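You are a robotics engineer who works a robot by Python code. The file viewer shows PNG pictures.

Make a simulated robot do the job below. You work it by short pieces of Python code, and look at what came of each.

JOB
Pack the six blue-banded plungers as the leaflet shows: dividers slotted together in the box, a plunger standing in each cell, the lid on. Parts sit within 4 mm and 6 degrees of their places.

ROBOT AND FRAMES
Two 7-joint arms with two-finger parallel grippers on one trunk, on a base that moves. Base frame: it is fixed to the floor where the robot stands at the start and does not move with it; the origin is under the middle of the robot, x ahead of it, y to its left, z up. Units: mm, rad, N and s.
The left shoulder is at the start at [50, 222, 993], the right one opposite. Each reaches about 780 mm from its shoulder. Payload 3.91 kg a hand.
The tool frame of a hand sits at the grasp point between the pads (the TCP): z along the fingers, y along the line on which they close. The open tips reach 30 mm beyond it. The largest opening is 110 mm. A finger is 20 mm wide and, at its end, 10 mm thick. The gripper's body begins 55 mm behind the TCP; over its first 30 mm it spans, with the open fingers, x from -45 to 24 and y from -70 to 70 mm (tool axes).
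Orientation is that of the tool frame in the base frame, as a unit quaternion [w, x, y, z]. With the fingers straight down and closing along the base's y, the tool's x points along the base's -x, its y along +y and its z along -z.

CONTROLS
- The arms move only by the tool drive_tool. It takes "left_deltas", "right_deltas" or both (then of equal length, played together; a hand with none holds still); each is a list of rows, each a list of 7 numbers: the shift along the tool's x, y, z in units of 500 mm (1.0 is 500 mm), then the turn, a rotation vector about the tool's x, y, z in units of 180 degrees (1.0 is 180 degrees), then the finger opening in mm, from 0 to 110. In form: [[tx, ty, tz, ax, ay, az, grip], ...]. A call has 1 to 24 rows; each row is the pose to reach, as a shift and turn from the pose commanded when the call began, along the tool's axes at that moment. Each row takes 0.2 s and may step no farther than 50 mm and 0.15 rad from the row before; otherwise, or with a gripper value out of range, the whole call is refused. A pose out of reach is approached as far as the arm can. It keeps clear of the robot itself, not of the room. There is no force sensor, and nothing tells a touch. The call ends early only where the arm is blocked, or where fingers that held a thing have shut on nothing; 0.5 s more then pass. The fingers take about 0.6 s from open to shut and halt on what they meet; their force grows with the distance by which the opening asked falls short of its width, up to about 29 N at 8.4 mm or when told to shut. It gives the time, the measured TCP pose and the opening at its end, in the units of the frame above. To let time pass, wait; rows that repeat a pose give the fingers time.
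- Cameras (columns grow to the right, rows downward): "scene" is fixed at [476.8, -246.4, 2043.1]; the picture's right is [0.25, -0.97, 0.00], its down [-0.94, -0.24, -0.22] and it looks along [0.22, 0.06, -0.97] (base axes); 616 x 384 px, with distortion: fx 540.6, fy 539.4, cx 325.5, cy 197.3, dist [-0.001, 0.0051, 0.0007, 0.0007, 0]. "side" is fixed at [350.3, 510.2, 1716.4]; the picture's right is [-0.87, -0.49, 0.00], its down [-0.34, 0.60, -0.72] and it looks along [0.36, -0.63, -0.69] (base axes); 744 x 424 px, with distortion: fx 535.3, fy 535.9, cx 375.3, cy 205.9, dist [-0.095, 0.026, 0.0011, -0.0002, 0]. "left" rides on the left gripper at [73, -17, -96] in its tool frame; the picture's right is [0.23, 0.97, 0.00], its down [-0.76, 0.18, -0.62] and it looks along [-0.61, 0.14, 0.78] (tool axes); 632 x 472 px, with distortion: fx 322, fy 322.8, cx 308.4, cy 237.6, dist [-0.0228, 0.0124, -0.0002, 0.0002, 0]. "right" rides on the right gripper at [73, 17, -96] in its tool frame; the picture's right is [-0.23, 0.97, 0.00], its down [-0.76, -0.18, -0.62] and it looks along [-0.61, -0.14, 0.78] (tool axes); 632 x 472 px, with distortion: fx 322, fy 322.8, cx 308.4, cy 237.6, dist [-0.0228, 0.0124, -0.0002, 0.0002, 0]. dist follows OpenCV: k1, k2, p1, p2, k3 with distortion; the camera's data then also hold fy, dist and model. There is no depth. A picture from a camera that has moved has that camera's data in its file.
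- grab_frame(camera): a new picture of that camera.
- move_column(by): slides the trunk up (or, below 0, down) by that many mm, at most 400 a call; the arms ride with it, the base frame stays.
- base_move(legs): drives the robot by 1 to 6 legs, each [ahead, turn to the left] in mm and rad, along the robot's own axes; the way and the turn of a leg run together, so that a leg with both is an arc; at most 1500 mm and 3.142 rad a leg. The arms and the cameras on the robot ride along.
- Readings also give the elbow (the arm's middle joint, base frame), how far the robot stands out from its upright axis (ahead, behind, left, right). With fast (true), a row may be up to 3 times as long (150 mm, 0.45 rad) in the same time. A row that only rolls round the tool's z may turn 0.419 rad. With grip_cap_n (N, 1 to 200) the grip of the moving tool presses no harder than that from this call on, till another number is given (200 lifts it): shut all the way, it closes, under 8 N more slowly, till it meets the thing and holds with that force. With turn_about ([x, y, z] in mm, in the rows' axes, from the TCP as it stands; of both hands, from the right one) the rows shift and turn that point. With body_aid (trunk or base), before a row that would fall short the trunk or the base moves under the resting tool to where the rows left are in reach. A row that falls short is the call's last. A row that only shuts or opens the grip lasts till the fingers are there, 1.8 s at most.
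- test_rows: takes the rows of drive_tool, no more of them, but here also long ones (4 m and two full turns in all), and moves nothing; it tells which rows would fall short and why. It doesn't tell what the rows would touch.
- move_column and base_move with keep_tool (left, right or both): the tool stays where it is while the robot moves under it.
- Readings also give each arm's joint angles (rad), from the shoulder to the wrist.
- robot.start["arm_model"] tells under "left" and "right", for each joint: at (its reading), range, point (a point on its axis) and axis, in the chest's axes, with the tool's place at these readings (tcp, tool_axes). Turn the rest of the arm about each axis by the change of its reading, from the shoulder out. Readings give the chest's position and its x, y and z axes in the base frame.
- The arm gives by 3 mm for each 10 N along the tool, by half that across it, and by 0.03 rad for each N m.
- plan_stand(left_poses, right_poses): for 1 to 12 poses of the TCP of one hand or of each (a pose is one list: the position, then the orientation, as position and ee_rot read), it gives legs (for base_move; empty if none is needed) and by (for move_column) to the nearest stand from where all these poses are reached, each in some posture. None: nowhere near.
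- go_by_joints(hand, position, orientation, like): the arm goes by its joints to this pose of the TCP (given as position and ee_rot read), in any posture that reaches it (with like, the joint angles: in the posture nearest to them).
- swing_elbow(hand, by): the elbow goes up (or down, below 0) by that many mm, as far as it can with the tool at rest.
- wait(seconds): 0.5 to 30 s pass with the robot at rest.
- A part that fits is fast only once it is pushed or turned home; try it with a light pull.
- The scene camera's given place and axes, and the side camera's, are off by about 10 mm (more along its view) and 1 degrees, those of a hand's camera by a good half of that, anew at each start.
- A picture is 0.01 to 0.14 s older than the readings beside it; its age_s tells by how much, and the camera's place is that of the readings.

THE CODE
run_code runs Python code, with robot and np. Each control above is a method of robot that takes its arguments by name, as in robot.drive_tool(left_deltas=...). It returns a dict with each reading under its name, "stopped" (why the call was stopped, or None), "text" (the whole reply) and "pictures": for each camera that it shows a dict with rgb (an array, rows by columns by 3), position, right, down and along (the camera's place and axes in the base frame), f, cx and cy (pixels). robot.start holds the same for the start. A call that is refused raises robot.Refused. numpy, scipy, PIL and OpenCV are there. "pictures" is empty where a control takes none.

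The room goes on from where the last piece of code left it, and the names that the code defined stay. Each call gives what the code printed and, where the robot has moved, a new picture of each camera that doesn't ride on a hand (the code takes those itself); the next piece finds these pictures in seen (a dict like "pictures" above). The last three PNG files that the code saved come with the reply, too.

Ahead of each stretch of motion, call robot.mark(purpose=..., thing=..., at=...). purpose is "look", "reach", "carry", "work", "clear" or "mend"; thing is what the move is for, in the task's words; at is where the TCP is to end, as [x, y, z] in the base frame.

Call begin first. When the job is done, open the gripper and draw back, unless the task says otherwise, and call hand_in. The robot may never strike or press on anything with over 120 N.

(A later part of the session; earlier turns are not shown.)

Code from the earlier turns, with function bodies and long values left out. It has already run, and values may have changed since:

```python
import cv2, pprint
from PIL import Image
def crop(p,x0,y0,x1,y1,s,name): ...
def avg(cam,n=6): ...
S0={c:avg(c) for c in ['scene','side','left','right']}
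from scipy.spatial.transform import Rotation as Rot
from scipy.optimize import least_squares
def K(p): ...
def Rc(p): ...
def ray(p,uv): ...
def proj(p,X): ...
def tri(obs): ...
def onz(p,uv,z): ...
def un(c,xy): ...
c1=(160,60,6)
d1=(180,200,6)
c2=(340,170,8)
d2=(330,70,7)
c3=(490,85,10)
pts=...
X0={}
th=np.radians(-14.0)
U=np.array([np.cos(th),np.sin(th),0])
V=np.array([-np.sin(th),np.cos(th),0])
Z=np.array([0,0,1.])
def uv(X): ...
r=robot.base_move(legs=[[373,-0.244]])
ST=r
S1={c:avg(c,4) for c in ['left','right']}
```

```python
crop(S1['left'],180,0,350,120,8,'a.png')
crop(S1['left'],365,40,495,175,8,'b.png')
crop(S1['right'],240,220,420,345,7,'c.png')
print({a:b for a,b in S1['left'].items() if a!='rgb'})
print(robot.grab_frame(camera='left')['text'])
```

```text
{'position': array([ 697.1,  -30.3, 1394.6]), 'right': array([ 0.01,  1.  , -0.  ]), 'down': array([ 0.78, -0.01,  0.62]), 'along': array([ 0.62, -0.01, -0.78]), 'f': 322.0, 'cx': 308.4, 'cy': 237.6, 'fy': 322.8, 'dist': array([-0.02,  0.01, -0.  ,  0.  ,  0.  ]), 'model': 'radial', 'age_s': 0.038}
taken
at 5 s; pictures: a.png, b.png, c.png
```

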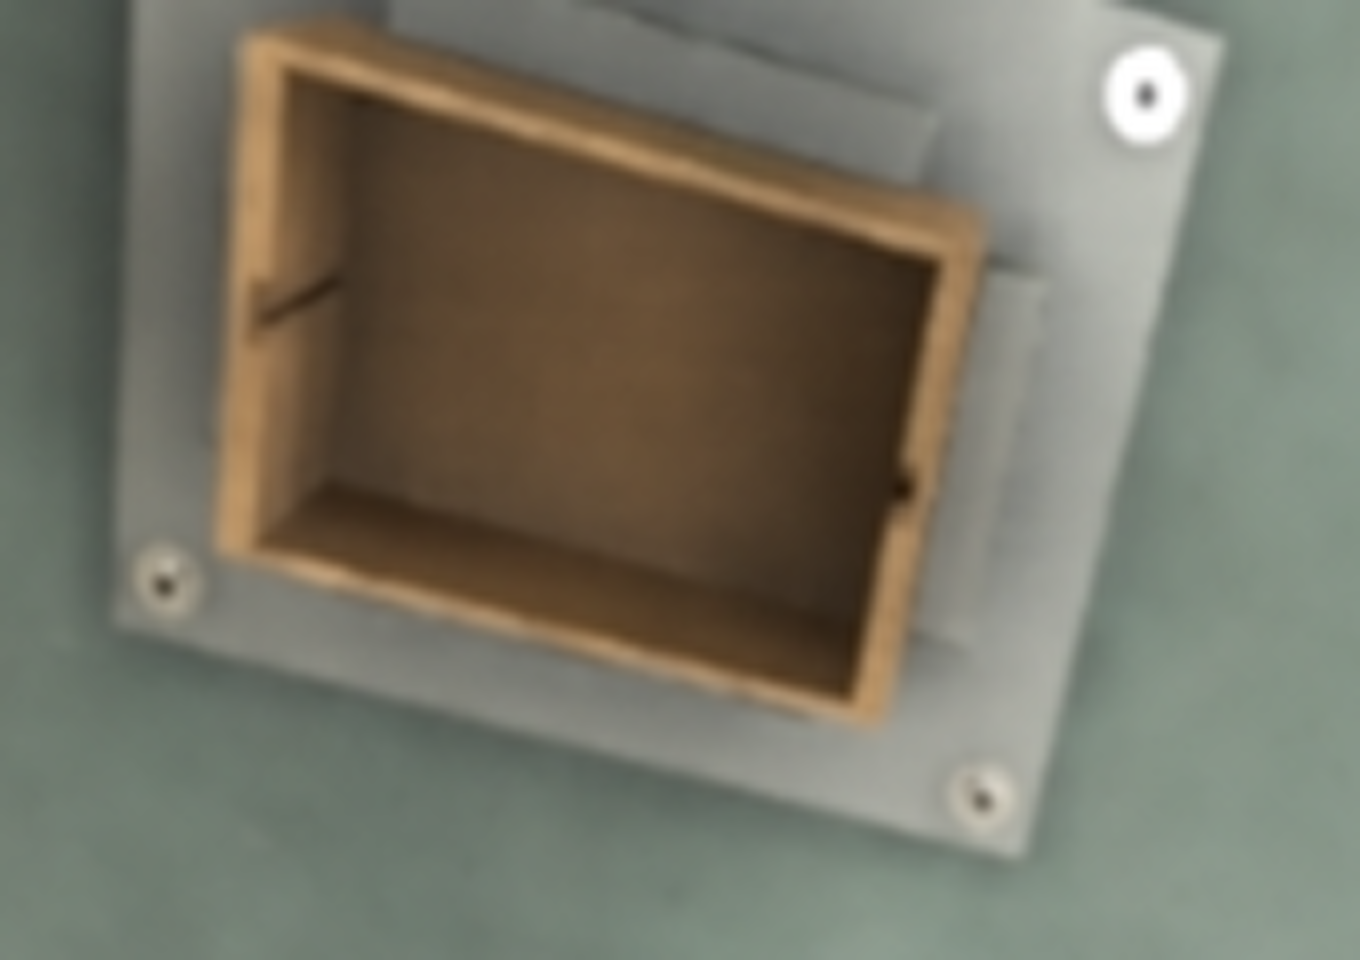

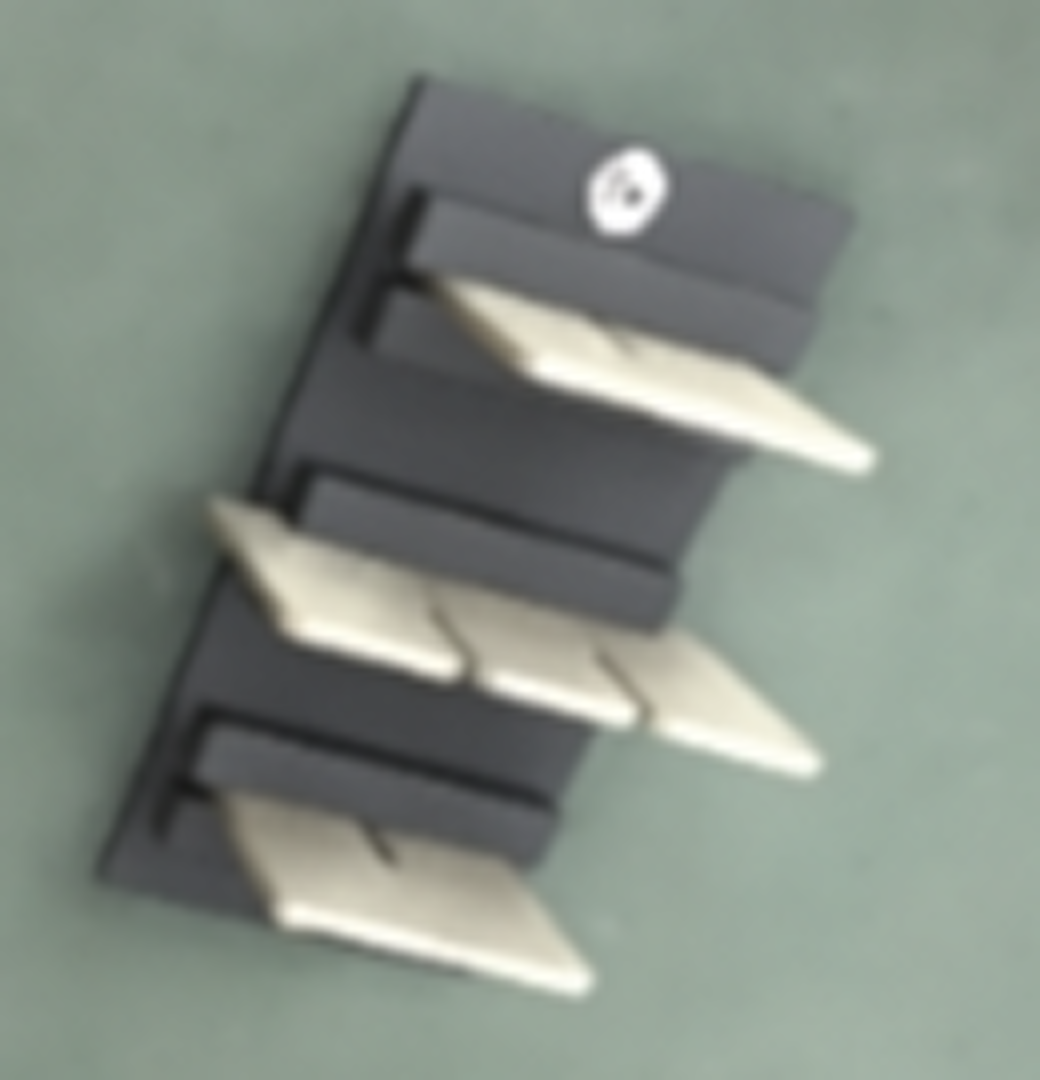

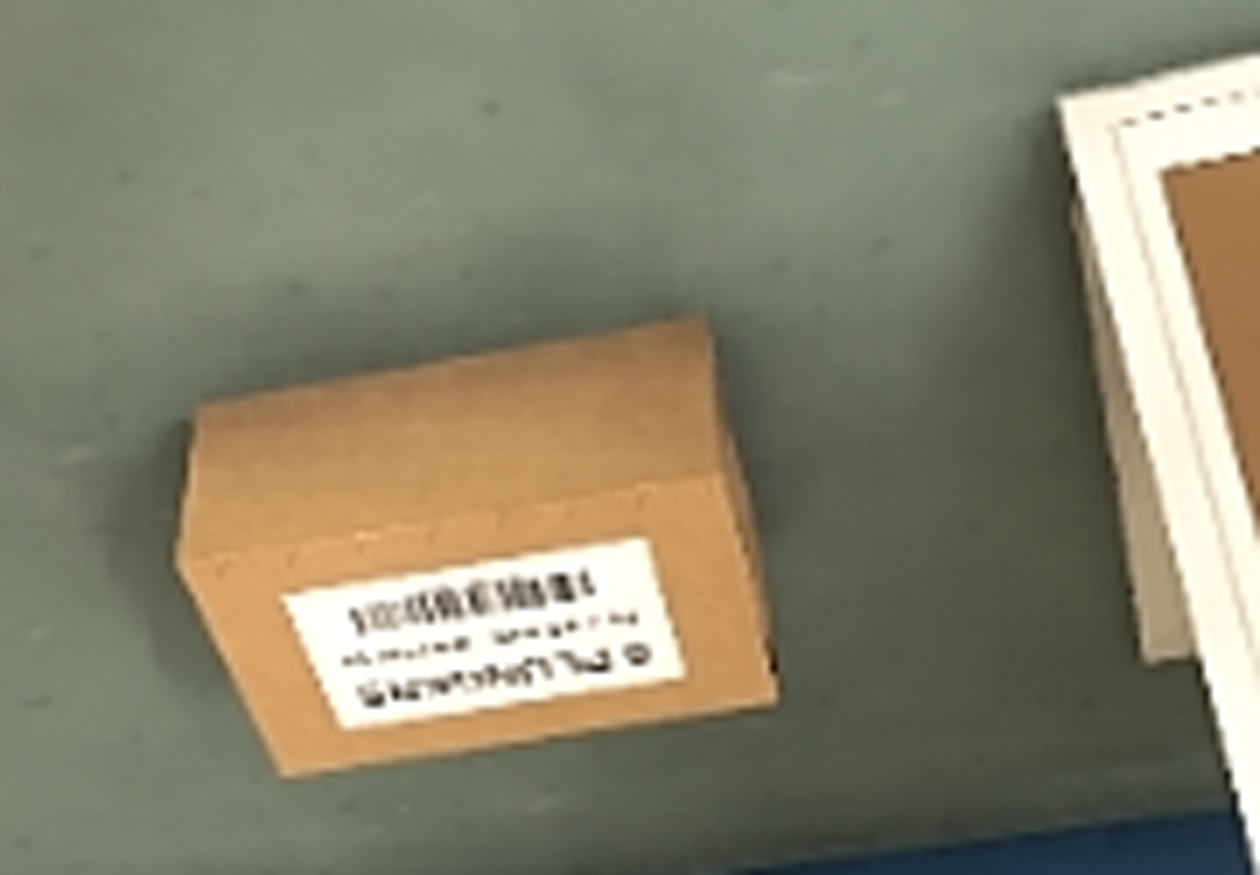

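```python
IM={'scene':('scene',S0['scene']),'side':('side',S0['side']),'L1':('left',S1['left']),'R1':('right',S1['right'])}
OBS=[]  # (img, name, uv, sigma)
for k,(a,b) in pts.items():
    s=0.6 if k[0] in 'd' or k.startswith('lb') else 0.35
    OBS+= [('scene',k,a,s),('side',k,b,s)]
def add(img,c,d,s=0.35):
    global OBS
    OBS=[o for o in OBS if not(o[0]==img and o[1] in d)]
    for k,xy in d.items(): OBS.append((img,k,un(c,xy),s))
add('scene',c1,{'sFR':(1116,638),'pFR':(1155,630),'rFR':(496,185)})
add('scene',c2,{'ps2':(982,724)})
add('L1',(180,0,8),{'sNL':(1146,95),'sFL':(982,799),'sFR':(165,584),'pNL':(1226,39),'pFL':(1024,858),'pFR':(113,626),'bNR':(245,35),'bFR':(215,553),'bFL':(885,727),'bNL':(985,238)})
add('L1',(365,40,8),{'rs':(631,194),'rNR':(427,77),'rNL':(856,209),'rFR':(103,881)})
add('L1',(365,40,8),{'dNr':(526,365),'dNl':(875,463),'dLr':(286,624),'dLl':(821,767),'dFr':(277,911),'dFl':(591,985)},0.6)
add('L1',(0,0,2),{'leafBL':(618,378),'leafBR':(148,305),'P0':(123,48)},0.5)
add('R1',(240,220,7),{'leafBR':(1057,99),'lbNL':(707,316),'lbNR':(198,407),'lNR':(177,563),'lNL':(724,473),'lFL':(778,702),'lFR':(282,778),'labNR':(283,596),'labNL':(646,537),'labFL':(684,677),'labFR':(341,730)})
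add('R1',(0,0,2),{'P0':(977,148),'P1':(797.5,186.5),'P2':(630,224),'ps2':(527,121),'sFR':(1190,120),'pFR':(1156,145),'P5':(590.5,30)},0.6)
MOUNT={}
def qR(q): return Rot.from_quat([q[1],q[2],q[3],q[0]]).as_matrix()
for c in ['left','right']:
    ms=[]
    for st,p in [(robot.start,S0[c]),(ST,S1[c])]:
        R=qR(st[c+'_ee_rot']);t=R.T@(p['position']-st[c+'_position']);M=R.T@Rc(p)
        print(c,t,np.round(Rot.from_matrix(M).as_rotvec()*1000,1));ms.append((t,M))
    MOUNT[c]=(np.mean([m[0] for m in ms],0),Rot.from_matrix([m[1] for m in ms]).mean().as_matrix())
print(repr(ST['left_ee_rot']),repr(ST['left_position']), list(S1['left']['right']))
def mont(items,name,cols=4):
    tiles=[]
    for p,(cx,cy),h,s in items:
        im=cv2.copyMakeBorder(p['rgb'],100,100,100,100,cv2.BORDER_CONSTANT)
        x0=int(round(cx))-h;y0=int(round(cy))-h
        t=cv2.resize(im[y0+100:y0+100+2*h,x0+100:x0+100+2*h],None,fx=s,fy=s,interpolation=cv2.INTER_CUBIC);tiles.append(t)
    while len(tiles)%cols: tiles.append(tiles[0]*0)
    Image.fromarray(np.vstack([np.hstack(tiles[i:i+cols]) for i in range(0,len(tiles),cols)])).save(name)
mont([(S0['left'],(150,160),35,8),(S1['left'],(430,220),35,8),(S1['right'],(170,240),35,8),(S1['right'],(435,190),35,8)],'a.png',2)
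```

```text
left [ 72.41 -16.1  -95.75] [-565.8 -448.7 1287.3]
left [ 72.68 -14.33 -95.3 ] [-566.9 -450.6 1286.3]
right [ 73.   17.3 -95.3] [-475.4 -602.3 1722.7]
right [ 73.21  16.82 -94.75] [-479.7 -601.1 1724.1]
[0.0, 0.12, 0.993, 0.0] [771.1, -33.7, 1299.3] [np.float64(0.0104), np.float64(0.9999), np.float64(-0.0009)]
at 5 s; pictures: a.png
```

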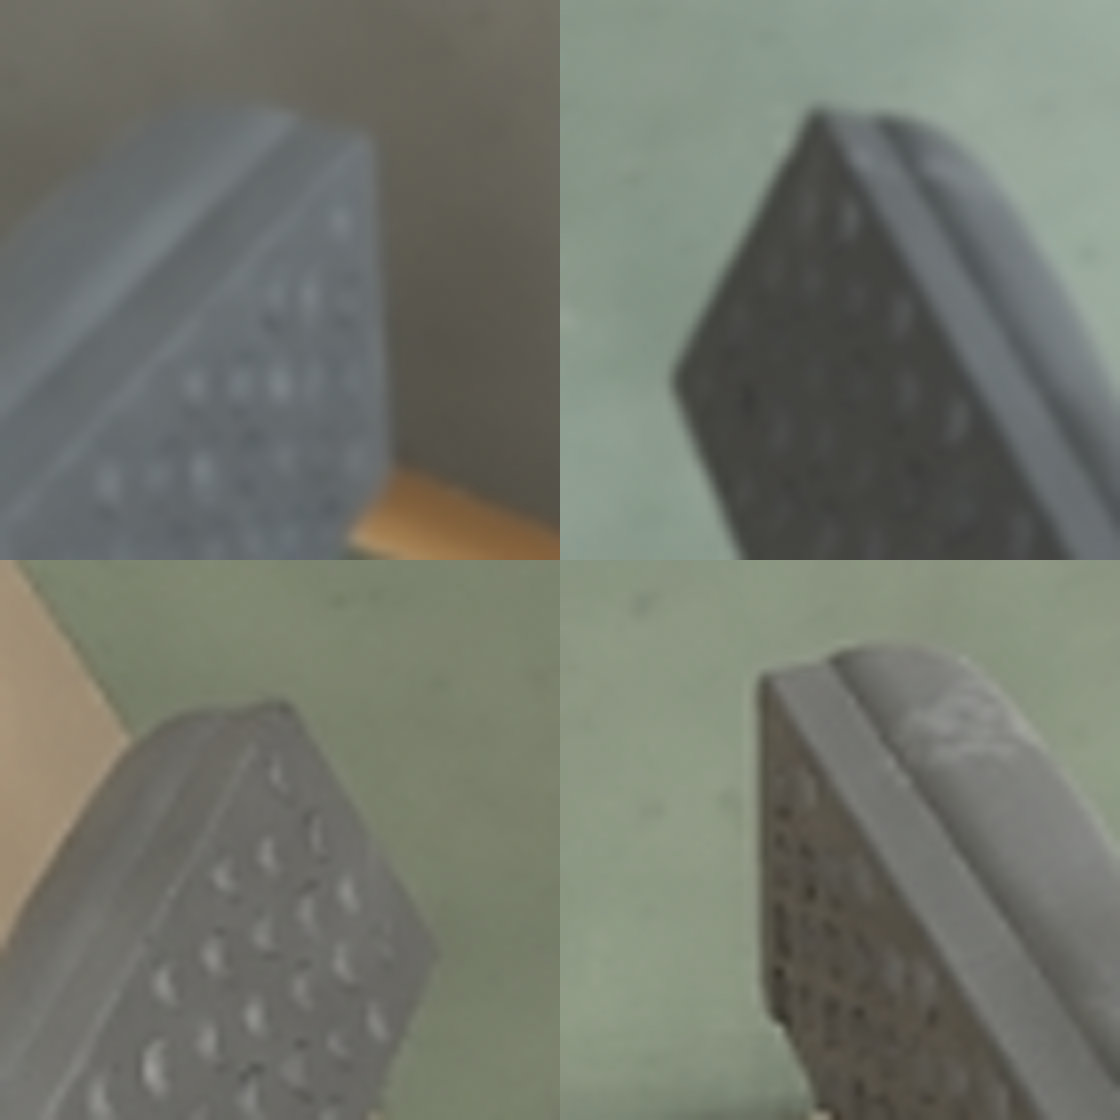

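```python
from scipy.sparse import lil_matrix
FING=[('left',(1,-1),110,un((115,125,8),(371,130))),('left',(-1,-1),110,un((115,125,8),(392,478))),
('left',(1,1),110,un((395,185,8),(258,102))),('left',(-1,1),110,un((395,185,8),(111,381))),
('right',(1,-1),110,un((135,205,8),(288,140))),('right',(-1,-1),110,un((135,205,8),(441,393))),
('right',(1,1),110,un((400,155,8),(199,115))),('right',(-1,1),110,un((400,155,8),(202,443)))]
MOUNT['left']=(np.array([73,-17,-96.]),MOUNT['left'][1]);MOUNT['right']=(np.array([73,17,-96.]),MOUNT['right'][1])
AM=robot.start['arm_model']
def fk_chest(h,q):
    m=AM[h];p=np.array(m['tcp'],float);R=np.array(m['tool_axes'],float).T
    for i in range(6,-1,-1):
        a=np.array(m['axis'][i]);a=a/np.linalg.norm(a);o=np.array(m['point'][i])
        Q=Rot.from_rotvec(a*(q[i]-m['at'][i])).as_matrix();p=o+Q@(p-o);R=Q@R
    return p,R
def fk(h,st):
    p,R=fk_chest(h,st[h+'_joint angles']);C=np.array(st['chest axes']).T
    return np.array(st['chest position'])+C@p,C@R
def cam2tool(h,p):
    R=Rc(p)@MOUNT[h][1].T;return p['position']-R@MOUNT[h][0],R
for st,S in[(robot.start,S0),(ST,S1)]:
    for h in['left','right']: print(h,st[h+'_position'],fk(h,st)[0],cam2tool(h,S[h])[0])
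def mkcam(p,pos,R):
    q=dict(p);q['position']=pos;q['right'],q['down'],q['along']=R.T;return q
def fproj(p,pos,R,X):
    c=(np.atleast_2d(X)-pos)@R
    x=c[:,0]/c[:,2];y=c[:,1]/c[:,2];k1,k2,p1,p2,k3=p['dist'];r2=x*x+y*y
    f=1+k1*r2+k2*r2*r2
    return np.stack([p['f']*(x*f+2*p1*x*y+p2*(r2+2*x*x))+p['cx'],p['fy']*(y*f+p1*(r2+2*y*y)+2*p2*x*y)+p['cy']],1)
def rv(v): return cv2.Rodrigues(np.asarray(v,float))[0]
for h in['left','right']:
    F=[f for f in FING if f[0]==h]
    def res(x):
        return np.concatenate([(fproj(S1[h],MOUNT[h][0]+x[:3],rv(x[3:6])@MOUNT[h][1],[f[1][0]*x[6],f[1][1]*f[2]/2,30])[0]-f[3])/0.4 for f in F]+[x[:3]/4,x[3:6]/0.007])
    s=least_squares(res,[0,0,0,0,0,0,10.]);print(h,s.x[:3],s.x[3:6]*1000,s.x[6],s.fun)
```

```text
left [388.9, 108.2, 1169.2] [ 388.68  106.92 1168.88] [ 389.39  109.11 1168.87]
right [410.2, -327.0, 999.3] [ 409.99 -328.89 1000.03] [ 410.1  -326.85  998.55]
left [771.1, -33.7, 1299.3] [ 770.69  -33.23 1299.25] [ 772.14  -31.21 1298.67]
right [687.2, -459.8, 1130.0] [ 687.17 -460.18 1129.7 ] [ 687.09 -459.8  1128.8 ]
left [-4.49  6.05  7.41] [ 0.   -0.48  0.15] 9.632625294023507 [ 0.57  0.01 -0.5   0.13  0.21  0.09 -0.31 -0.26 -1.12  1.51  1.85  0.   -0.07  0.02]
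right [3.08 6.11 9.72] [-3.92  4.22  1.29] 9.717375842101099 [-0.58 -0.91  0.68  0.7  -0.19  0.99  0.22 -0.92  0.77  1.53  2.43 -0.56  0.6   0.18]
at 5 s; pictures: none, as the robot has not moved
```

```python
def best_pose(h,st,p=None):
    ps=[np.array(st[h+'_position'])];Rs=[qR(st[h+'_ee_rot'])]
    a,b=fk(h,st);ps.append(a);Rs.append(b)
    if p is not None:
        a,b=cam2tool(h,p);ps.append(a);Rs.append(b)
    return np.mean(ps,0),Rot.from_matrix(Rs).mean().as_matrix()
MOUNT['left']=(np.array([72.6,-16.5,-95.5]),MOUNT['left'][1]);MOUNT['right']=(np.array([73,17,-95.5]),MOUNT['right'][1])
TP={'L1':best_pose('left',ST,S1['left']),'R1':best_pose('right',ST,S1['right'])}
CAMS=['scene','side','left','right']
DC={c:np.zeros(6) for c in CAMS};DP={};XP={};FW=[9.7]
def campose(img,dc=None,dp=None):
    c,p=IM[img];d=(dc or DC)[c]
    if c in('scene','side'):
        if 'R0' not in p:p['R0']=Rc(p)
        return p['position']+d[:3],rv(d[3:]/1000)@p['R0']
    t,R=toolpose(img,dp)
    return t+R@(MOUNT[c][0]+d[:3]),R@rv(d[3:]/1000)@MOUNT[c][1]
def toolpose(img,dp=None):
    e=(DP if dp is None else dp).get(img,np.zeros(6));t,R=TP[img]
    return t+e[:3],rv(e[3:]/1000)@R
def C(img): return mkcam(IM[img][1],*campose(img))
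def toolcam(h):
    d=DC[h];return mkcam(S1[h],MOUNT[h][0]+d[:3],rv(d[3:]/1000)@MOUNT[h][1])
LEVEL=[['sFL','sFR','sNL','sNR'],['pFL','pFR','pNL','pNR'],['bFL','bFR','bNL','bNR'],['P%d'%i for i in range(6)],['ps','ps2'],['lFL','lFR','lNL','lNR'],['labFL','labFR','labNL','labNR'],['leafBL','leafBR']]
def BA(verbose=True):
    from collections import Counter
    cnt=Counter(o[1] for o in OBS);names=[k for k in cnt if cnt[k]>=2];ix={k:i for i,k in enumerate(names)}
    obs=[o for o in OBS if o[1] in ix];imgs=sorted({o[0] for o in obs});him=[i for i in imgs if i in TP]
    for k in names:
        if k not in XP: XP[k]=tri([(C(o[0]),o[2]) for o in obs if o[1]==k])[0]
    by={i:[o for o in obs if o[0]==i] for i in imgs}
    dat={i:(np.array([ix[o[1]] for o in by[i]]),np.array([o[2] for o in by[i]]),np.array([o[3] for o in by[i]])[:,None]) for i in imgs}
    x0=np.concatenate([DC[c] for c in CAMS]+[FW]+[DP.get(i,np.zeros(6)) for i in him]+[XP[k] for k in names])
    n0=25+6*len(him)
    def unpack(x): return {c:x[6*i:6*i+6] for i,c in enumerate(CAMS)},x[24],{m:x[25+6*i:31+6*i] for i,m in enumerate(him)},x[n0:].reshape(-1,3)
    def res(x):
        dc,fw,dp,X=unpack(x);out=[]
        for i in imgs:
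            j,u,s=dat[i];out.append(((fproj(IM[i][1],*campose(i,dc,dp),X[j])-u)/s).ravel())
        for h,sg,w,u in FING:
            d=dc[h];out.append((fproj(S1[h],MOUNT[h][0]+d[:3],rv(d[3:]/1000)@MOUNT[h][1],[sg[0]*fw,sg[1]*w/2,30])[0]-u)/0.5)
        for c in CAMS: out.append(dc[c]/(np.array([12,12,12,17,17,17.])*(1 if c in('scene','side') else 0.6)))
        for i in him: out.append(dp[i]/np.array([.45,.45,.45,1,1,1.]))
        for g in LEVEL:
            z=X[[ix[k] for k in g if k in ix],2]
            if len(z)>1: out.append((z-z.mean())/0.3)
        return np.concatenate(out)
    s=least_squares(res,x0,loss='soft_l1',f_scale=2)
    dc,fw,dp,X=unpack(s.x);DC.update(dc);DP.update(dp);FW[0]=fw
    sd=np.sqrt(np.diag(np.linalg.pinv(s.jac.T@s.jac)))
    global SD;SD={k:sd[n0+3*ix[k]:n0+3*ix[k]+3] for k in names}
    for k in names: XP[k]=X[ix[k]]
    for i,c in enumerate(CAMS): print(c,DC[c],'+-',sd[6*i:6*i+6])
    if verbose:
        for i in him: print(i,DP[i])
    n=0
    for i in imgs:
        for o in by[i]:
            e=s.fun[n:n+2];n+=2
            if np.abs(e).max()>2.2: print('  big',i,o[1],e*o[3])
    print('rms',np.sqrt(np.mean(s.fun[:n]**2)),'fw',fw,'fing',s.fun[n:n+2*len(FING)]*.5)
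BA()
for k in XP: print(k,uv(XP[k]),SD[k])
```

```text
scene [ -2.74   1.32   4.48  17.27  15.16 -12.84] +- [4.74 3.78 2.87 3.24 4.62 1.97]
side [-8.55 -0.3  -2.47  3.98 -5.65  3.6 ] +- [3.24 3.37 3.64 2.61 3.99 2.14]
left [-5.49  4.87  6.22 -4.43 11.03 -0.82] +- [0.5  0.47 0.34 2.66 3.83 1.93]
right [ 3.58  6.07  9.59 -3.79 -0.18  0.61] +- [0.57 0.57 0.47 3.2  4.72 2.35]
L1 [-0.05 -0.   -0.01  0.26  0.09 -0.28]
R1 [ 0.07  0.    0.01 -0.06 -0.06  0.14]
rms 0.49848856950671827 fw 9.64592753315663 fing [ 0.32  0.01 -0.35  0.42  0.06 -0.27 -0.06 -0.12 -0.25 -0.27  0.16  0.05  0.01  0.67  0.08 -0.49]
sFL [827.18 169.51 853.79] [1.7  1.28 1.91]
sNL [708.59 171.6  853.77] [1.5  1.24 1.91]
sNR [706.3   13.39 853.81] [1.42 1.13 1.91]
bFL [803.3  147.   915.48] [1.42 1.11 1.74]
bFR [802.46  33.94 915.57] [1.28 0.99 1.74]
bNR [730.01  35.07 915.51] [1.19 0.93 1.74]
bNL [730.24 147.53 915.66] [1.29 1.14 1.75]
pFL [837.38 180.12 849.9 ] [1.75 1.31 1.94]
pNL [698.12 182.69 849.92] [1.53 1.26 1.93]
pNR [695.97   1.84 849.99] [1.4  1.13 1.93]
rs [728.42 363.03 854.3 ] [1.79 1.8  2.16]
rNL [721.28 407.37 850.7 ] [1.86 1.96 2.14]
rNR [720.22 318.77 850.21] [1.73 1.66 2.19]
dFl [851.73 393.41 923.07] [2.04 1.89 2.41]
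dFr [852.51 327.85 921.95] [1.99 1.67 2.53]
dLl [801.94 414.91 922.77] [1.93 1.98 2.3 ]
dLr [801.42 308.5  921.8 ] [1.79 1.61 2.48]
dNl [751.28 395.29 923.93] [1.76 1.91 2.24]
dNr [751.35 330.23 922.26] [1.68 1.68 2.35]
P0 [ 788.44 -129.88  936.84] [1.04 0.85 1.44]
P1 [ 787.55 -200.25  936.82] [1.01 0.82 1.46]
P2 [ 786.5  -270.51  936.82] [0.98 0.92 1.48]
P3 [ 718.81 -129.19  936.88] [1.11 0.94 1.48]
P4 [ 717.75 -199.26  936.84] [1.09 0.98 1.48]
P5 [ 716.7  -269.72  936.82] [0.93 0.8  1.47]
ps [753.59 -85.62 852.77] [1.43 1.16 2.28]
lFL [1131.55 -285.09  892.73] [2.21 1.82 2.55]
lFR [1133.18 -404.68  892.81] [2.18 2.33 2.55]
lNR [1054.17 -405.18  892.73] [1.8  2.13 2.54]
lNL [1053.43 -285.46  892.73] [1.85 1.6  2.53]
lbNL [1053.93 -285.5   844.62] [2.47 1.89 3.26]
lbNR [1053.62 -405.2   846.45] [2.6  2.7  3.62]
labFL [1116.27 -304.77  893.97] [2.14 1.84 2.53]
labFR [1117.07 -385.48  894.  ] [2.11 2.19 2.54]
labNR [1068.65 -385.55  893.95] [1.87 2.06 2.53]
labNL [1067.85 -304.79  893.95] [1.91 1.71 2.52]
leafBR [1006.4  -204.62  848.97] [1.77 1.42 2.39]
leafBL [984.83 217.49 848.97] [2.17 1.45 2.39]
leafTR [1158.95 -197.56 1109.51] [2.03 1.5  2.34]
sFR [824.64  10.96 853.86] [1.49 1.17 1.9 ]
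pFR [835.04   0.46 850.01] [1.51 1.15 1.93]
rFR [876.08 313.07 859.21] [ 6.71  4.17 15.76]
ps2 [ 750.87 -313.8   852.77] [1.26 1.23 2.32]
at 5 s; pictures: none, as the robot has not moved
```

```python
from scipy.spatial.transform import Slerp
from scipy.ndimage import gaussian_filter1d
def W(u,v,z): return u*U+v*V+z*Z
def Rt(psi):
    a=np.radians(psi)+th;x=np.array([np.cos(a),np.sin(a),0]);z=-Z;return np.array([x,np.cross(z,x),z]).T
def yaw(R): return (np.degrees(np.arctan2(R[1,0],R[0,0])-th))%360
def cur(h): return best_pose(h,ST)
GRIP={'left':110.,'right':110.}
def path(h,wps,R1=None,g1=None,step=42,rs=(0,1),gs=(0,1),rad=25,p0R0=None,nmin=2,ease=True):
    p0,R0=p0R0 or cur(h);R1=R0 if R1 is None else R1;g0=GRIP[h];g1=g0 if g1 is None else g1
    P=[p0]+[np.array(w,float) for w in wps];Q=[P[0]]
    for i in range(1,len(P)-1):
        a=P[i-1]-P[i];b=P[i+1]-P[i];la,lb=np.linalg.norm(a),np.linalg.norm(b)
        A=P[i]+a/la*min(rad,la*.5);B=P[i]+b/lb*min(rad,lb*.5)
        Q+=[(1-t)**2*A+2*t*(1-t)*P[i]+t*t*B for t in np.linspace(0,1,12)]
    Q=np.array(Q+[P[-1]]);L=np.r_[0,np.cumsum(np.linalg.norm(np.diff(Q,axis=0),axis=1)+1e-9)]
    s=np.linspace(0,1,400);pos=np.stack([np.interp(s*L[-1],L,Q[:,k]) for k in range(3)],1)
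    w=Rot.from_matrix(R0.T@R1).as_rotvec();fr=np.clip((s-rs[0])/(rs[1]-rs[0]),0,1);fg=np.clip((s-gs[0])/(gs[1]-gs[0]),0,1)
    c=np.maximum(np.linalg.norm(np.diff(pos,axis=0),axis=1)/step,np.diff(fr)*np.linalg.norm(w)/0.14)+1e-9;T=np.r_[0,np.cumsum(c)]
    n=max(nmin,int(np.ceil(T[-1]+(1.0 if ease else 0))));d=np.ones(n)
    if ease and n>2: d[0]=d[-1]=.5
    t=np.cumsum(d)/d.sum()*T[-1];rows=[]
    for tt in t:
        p=np.array([np.interp(tt,T,pos[:,k]) for k in range(3)])
        rows.append([*(R0.T@(p-p0)/500),*(w*np.interp(tt,T,fr)/np.pi),g0+(g1-g0)*np.interp(tt,T,fg)])
    return [[float(a) for a in r] for r in rows]
def show(h):
    p,R=cur(h);print(h,'uvz',uv(p),'yaw %.2f'%yaw(R),'tilt(mrad u,v)',uv(R[:,2])[:2]*1000,'w',ST[h+'_width'],'q',ST[h+'_joint angles'],'elb',uv(np.array(ST[h+'_elbow'])).round(),'chest',ST['chest position'],'stopped',ST['stopped'],'t',ST['time'])
def drive(h,rows,**kw):
    global ST
    ST=robot.drive_tool(**{h+'_deltas':rows},**kw);GRIP[h]=rows[-1][6];show(h)
    if ST['stopped']: print(ST['text'])
    return ST
def go(h,wps,R1=None,g1=None,kw={},**k): return drive(h,path(h,wps,R1,g1,**k),**kw)
def snap(name,h,n=4):
    p=avg(h,n);IM[name]=(h,p);TP[name]=best_pose(h,ST,p);p['w']=ST[h+'_width'];return p
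def mark(pur,thing,at): robot.mark(purpose=pur,thing=thing,at=[float(round(a,1)) for a in at])
rows=path('left',[W(800,330,1100),W(802,362,1015)],Rt(270),36,rad=60)
print(len(rows));print(robot.test_rows(left_deltas=rows)['text'])
```

```text
13
every row is in reach
at 5 s; pictures: scene, side
```

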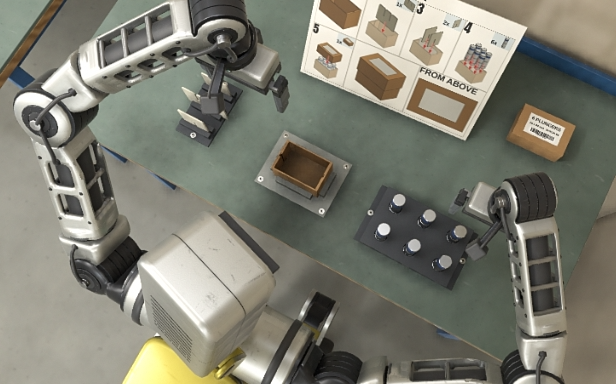

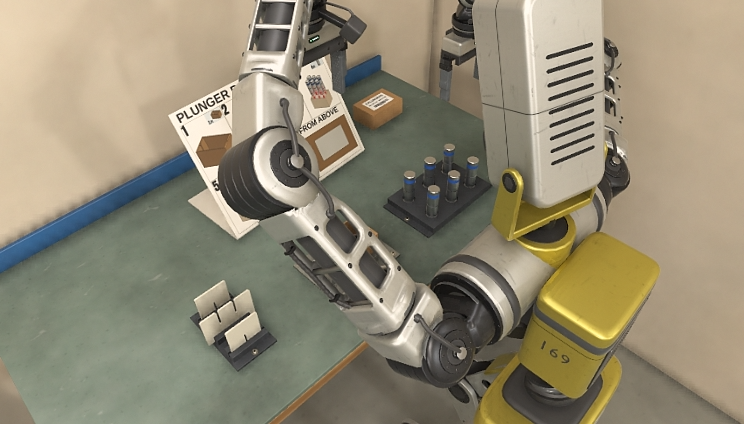

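```python
mark('reach','long divider',W(802,362,932))
drive('left',rows)
p=snap('L2','left');crop(p,0,0,632,472,2,'a.png');crop(p,150,0,470,240,4,'b.png')
print(ST['left_position'],fk('left',ST)[0],cam2tool('left',p)[0],W(802,362,1015))
```

```text
left uvz [ 803.68  361.37 1015.07] yaw 270.22 tilt(mrad u,v) [-0.92 -2.49] w 36.2 q [2.238, 1.018, -2.176, 1.752, -1.244, 1.497, -0.951] elb [ 558.  513. 1218.] chest [368.7, -45.6, 1122.7] stopped None t 7.7
[867.1, 156.6, 1015.5] [ 867.36  155.81 1014.64] [ 868.02  157.21 1014.18] [ 865.75  157.23 1015.  ]
at 8 s; pictures: scene, side, a.png, b.png
```

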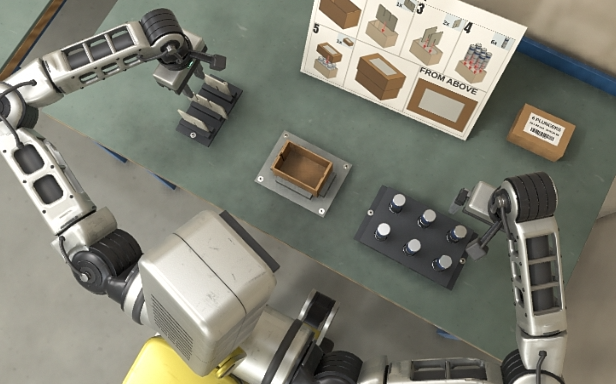

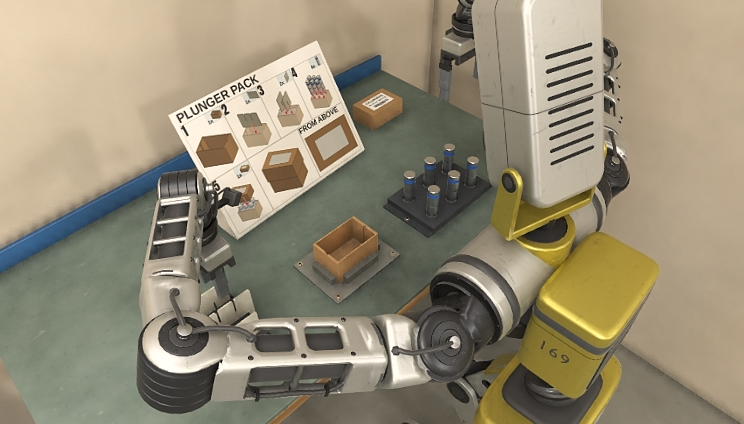

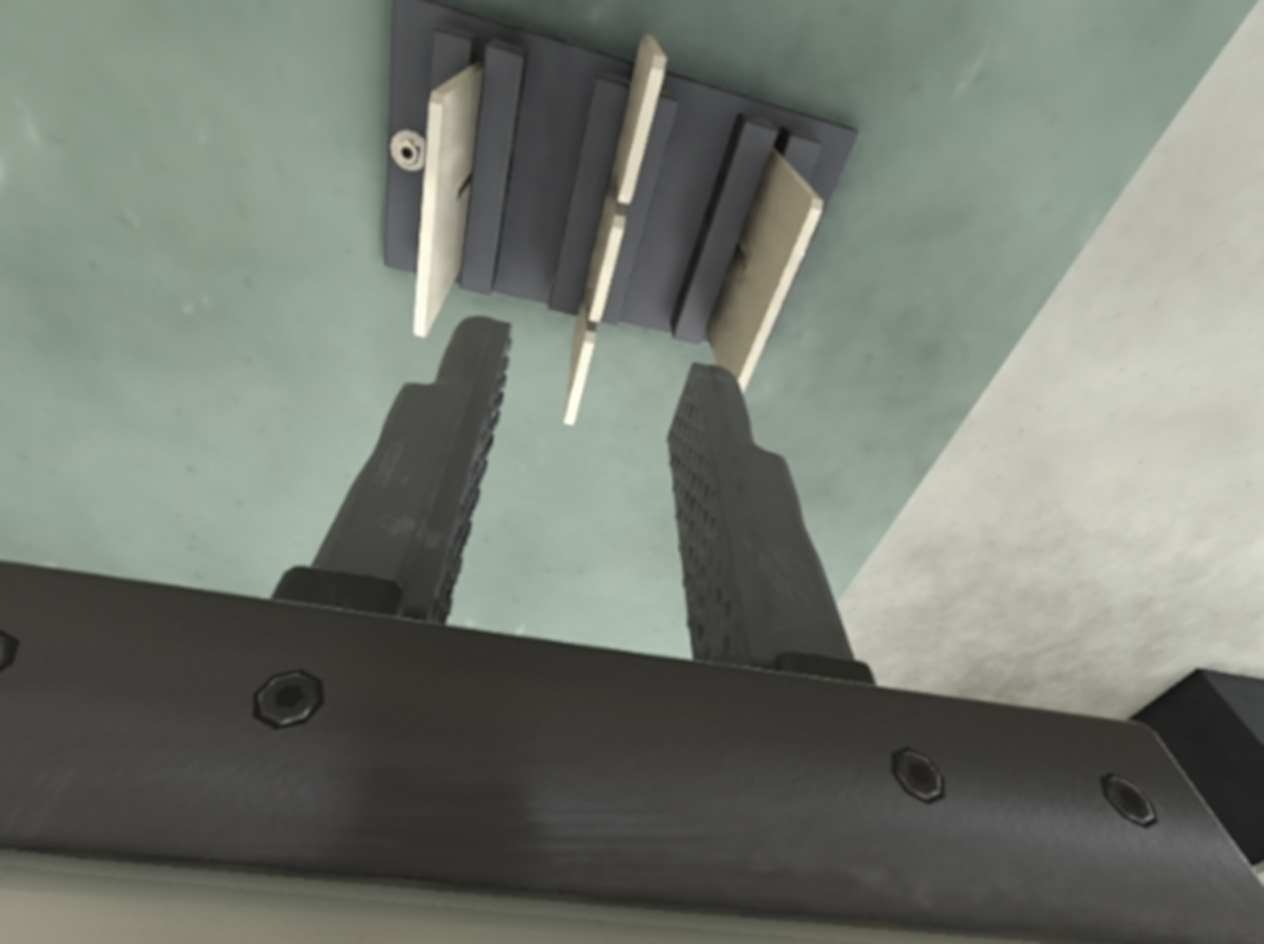

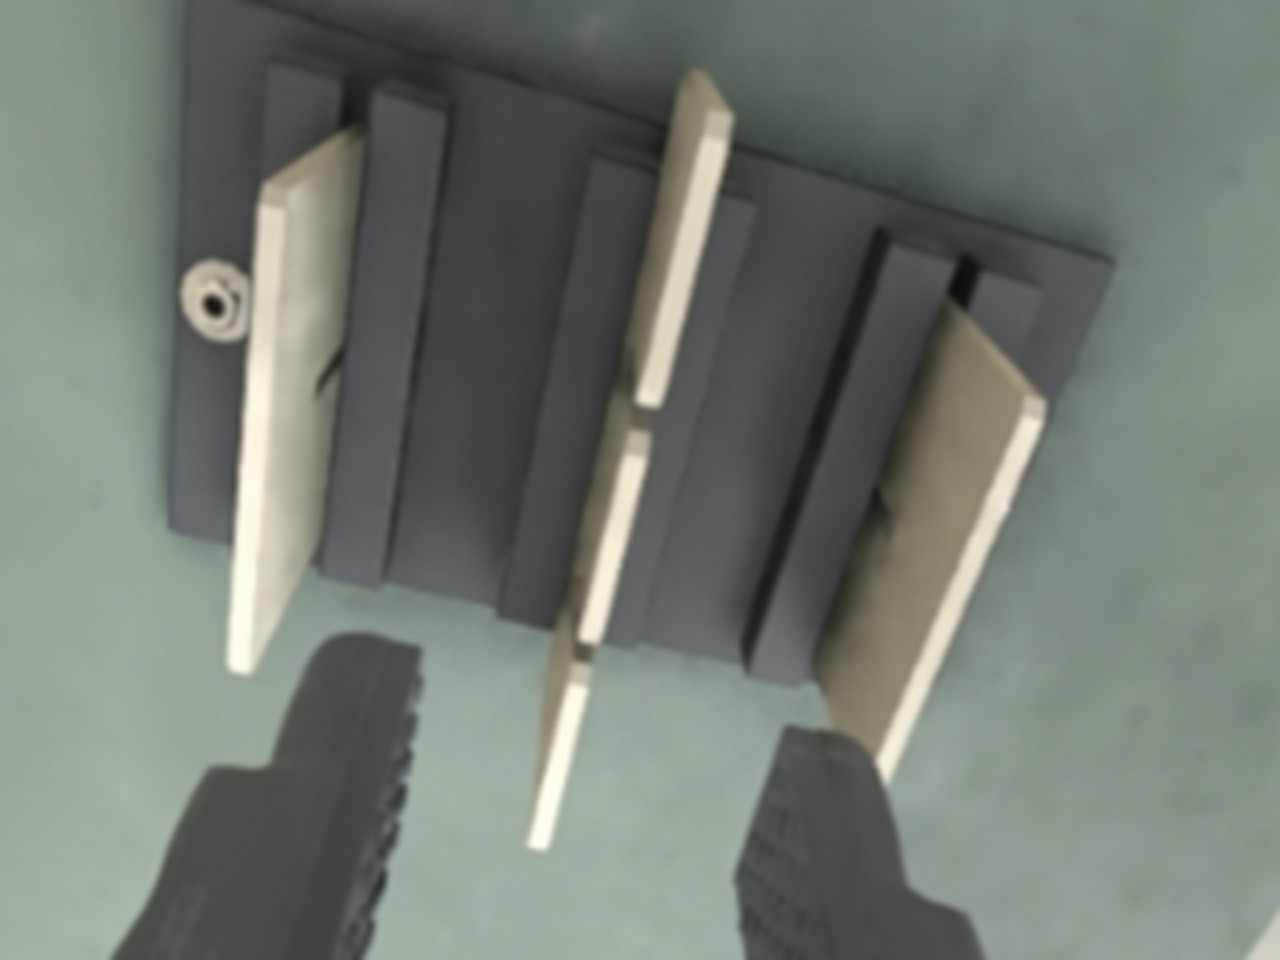

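```python
cL=(150,0,4)
add('L2',cL,{'dLr':(719,122),'dLl':(538,849),'dNr':(273,192),'dNl':(240,672),'dFr':(1034,407)},1.0)
add('L2',cL,{'rs':(212,306),'rNL':(168,529),'rFR':(1114,264)},0.4)
FING+=[('left',(1,-1),36.1,un(cL,(420,648))),('left',(1,1),36.1,un(cL,(787,727))),('left',(-1,1),36.1,un(cL,(734,880)))]
LEVEL.append(['rNL','rNR','rFR'])
BA()
for k in XP:
    if k[0] in 'rdb': print(k,uv(XP[k]),SD[k])
def ortho(img,u0,u1,v0,v1,z,res,im=None):
    c=C(img);us=np.arange(u1,u0,-res);vs=np.arange(v1,v0,-res)
    X=us[:,None,None]*U+vs[None,:,None]*V+z*Z
    X=X.reshape(-1,3);pp=proj(c,X);cc=(X-c['position'])@Rc(c)
    pp[(cc[:,2]<=1)|(np.hypot(cc[:,0],cc[:,1])>1.4*cc[:,2])]=-100
    pp=pp.reshape(len(us),len(vs),2).astype(np.float32)
    return cv2.remap(c['rgb'] if im is None else im,pp[...,0],pp[...,1],cv2.INTER_CUBIC)
Image.fromarray(np.hstack([ortho(i,600,1100,230,700,XP['rNL'][2]-4,0.7) for i in['L1','L2']])).save('a.png')
```

```text
scene [-26.86  22.22  10.3   -0.26  -8.37 -20.41] +- [5.32 4.51 2.98 3.78 5.1  2.19]
side [-20.08  18.24  -3.91  -0.99 -21.78   0.69] +- [3.58 3.73 3.86 2.78 4.25 2.32]
left [ -2.35   4.16   8.27 -11.04 -13.64   2.29] +- [0.56 0.45 0.38 2.67 4.18 2.2 ]
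right [  4.87   8.78  11.78  10.58 -16.93  10.75] +- [0.6  0.62 0.53 3.49 5.03 2.5 ]
L1 [-0.65  0.57 -1.18 -0.21  0.58 -1.  ]
L2 [-0.02  0.   42.31  0.88  1.25 -0.38]
R1 [ 0.78 -0.65 -0.2  -0.21 -0.25 -0.12]
  big L1 rs [-21.43   8.77]
  big L1 rNL [-1.86  0.76]
  big L1 rFR [27.23 -8.64]
  big L1 dNr [-8.65  3.27]
  big L1 dNl [-1.6  0.7]
  big L1 dLr [ 3.15 -1.18]
  big L1 dLl [ 4.38 -1.26]
  big L1 dFr [27.91 -7.24]
  big L2 dLr [-19.13  -1.06]
  big L2 dLl [ -6.07 -24.9 ]
  big L2 dNr [136.89  20.59]
  big L2 dNl [127.94   1.22]
  big L2 dFr [-145.79   -1.83]
  big L2 rs [137.44   1.1 ]
  big L2 rNL [164.4   18.44]
  big L2 rFR [-202.76   -0.69]
  big scene rs [12.72 -1.14]
  big scene dFr [-18.23   1.95]
  big scene dLl [-2.81 -0.62]
  big scene dLr [-1.32  0.45]
  big scene dNr [ 5.34 -0.29]
  big scene rFR [-20.43   0.63]
  big side pNL [-0.3  -0.87]
  big side rs [0.3  0.98]
  big side leafBR [-0.17  0.83]
rms 48.78236848792232 fw 9.782241772346504 fing [-0.13  1.56 -0.16  2.03  0.56 -0.26  0.01 -0.23 -0.91 -0.15  0.35  0.02  0.08  0.21  0.41 -0.4   3.04  0.43 -1.26 -1.38 -0.9  -1.91]
bFL [813.06 149.72 907.06] [1.64 1.03 1.92]
bFR [811.57  34.72 907.2 ] [1.49 1.03 1.92]
bNR [737.65  36.47 907.06] [1.37 0.96 1.92]
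bNL [738.4  150.61 907.17] [1.46 1.02 1.92]
rs [764.57 360.54 797.96] [2.27 1.55 4.24]
rNL [734.34 415.57 834.59] [2.18 1.83 2.57]
rNR [731.53 325.66 834.91] [1.99 1.58 2.56]
dFl [864.24 401.36 914.01] [2.34 1.78 2.6 ]
dFr [827.22 348.49 961.04] [2.82 1.58 3.59]
dLl [807.94 424.13 921.28] [2.69 2.44 4.36]
dLr [807.65 315.17 918.8 ] [2.29 0.96 3.52]
dNl [763.57 404.28 908.89] [2.13 1.95 2.99]
dNr [770.79 333.23 895.19] [4.95 4.17 8.84]
rFR [869.82 366.17 834.81] [2.82 1.31 2.58]
at 8 s; pictures: a.png
```

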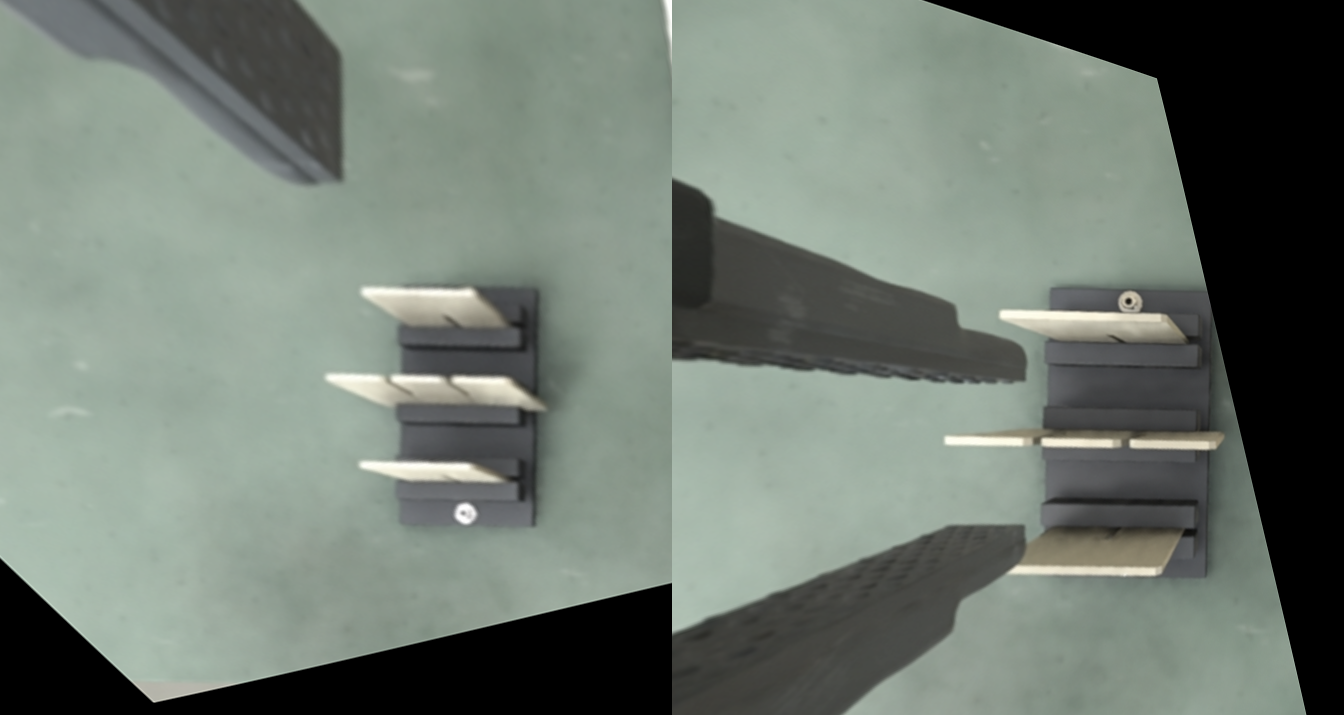

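```python
OBS=[o for o in OBS if o[0]!='L2']
add('L2',cL,{'dLr':(719,122),'dLl':(538,849),'dFr':(273,192),'dFl':(240,672),'dNr':(1034,407)},1.0)
add('L2',cL,{'rs2':(212,306),'rFL':(168,529),'rNR':(1114,264)},0.4)
add('side',d1,{'rFL':(62,708)},0.4)
add('scene',c1,{'rFL':(305,87)},0.4)
LEVEL[-1]=['rNL','rNR','rFR','rFL'];LEVEL.append(['rs','rs2'])
XP.clear();DP.clear()
for c in CAMS: DC[c]=np.zeros(6)
BA()
for k in XP:
    if k[0] in 'rdb': print(k,uv(XP[k]),SD[k])
def hp(img,s1=1.5,s2=8):
    g=img.astype(np.float32).mean(2);return cv2.GaussianBlur(g,(0,0),s1)/(cv2.GaussianBlur(g,(0,0),s2)+1)-1
Image.fromarray(np.hstack([np.clip(128+2500*hp(ortho(i,600,1100,230,700,XP['rNL'][2]-4,0.7)),0,255).astype(np.uint8) for i in['L1','L2']])).save('a.png')
```

```text
scene [ -7.03   2.98   1.57  15.62  10.06 -13.45] +- [4.05 3.27 2.04 2.75 3.66 1.46]
side [-9.96 -2.31 -5.42  3.52 -9.82  3.56] +- [2.97 2.09 2.9  2.21 3.   1.78]
left [-4.97  4.88  6.87 -3.68  6.85 -0.83] +- [0.31 0.31 0.27 1.69 2.02 1.59]
right [ 4.12  6.08  9.95 -4.09 -5.    1.14] +- [0.47 0.46 0.37 2.65 3.47 1.88]
L1 [-0.23 -0.1   0.04 -0.01  0.29 -0.36]
L2 [ 0.06  0.05 -0.09  0.2   0.16 -0.02]
R1 [ 0.19  0.05  0.06  0.   -0.15  0.04]
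rms 0.5251566355993295 fw 9.664097749011356 fing [ 0.19  0.45 -0.39  0.9   0.54  0.34  0.27  0.48 -0.32 -0.18  0.21  0.06  0.01  0.57  0.04 -0.61  3.03 -0.1  -1.36 -1.34 -0.92 -1.8 ]
bFL [804.24 146.3  916.63] [0.68 0.6  1.18]
bFR [803.4   33.54 916.71] [0.67 0.63 1.18]
bNR [731.09  34.75 916.63] [0.62 0.61 1.18]
bNL [731.33 146.85 916.8 ] [0.59 0.67 1.19]
rs [729.84 361.68 855.4 ] [0.72 0.75 1.5 ]
rNL [722.82 405.97 851.37] [0.7  0.8  1.21]
rNR [721.73 317.25 851.32] [0.58 0.56 1.17]
dFl [852.66 391.99 924.43] [0.89 0.92 1.74]
dFr [852.34 326.83 924.31] [0.85 0.65 2.04]
dLl [802.89 413.41 924.  ] [0.73 0.97 1.51]
dLr [801.56 307.47 924.21] [0.6  0.59 1.65]
dNl [752.33 393.83 925.01] [0.89 0.94 1.77]
dNr [751.95 328.8  924.38] [0.61 0.67 1.37]
rFR [880.32 315.08 851.34] [0.89 0.79 1.23]
rFL [883.09 403.84 851.31] [0.78 0.74 1.22]
at 8 s; pictures: a.png
```

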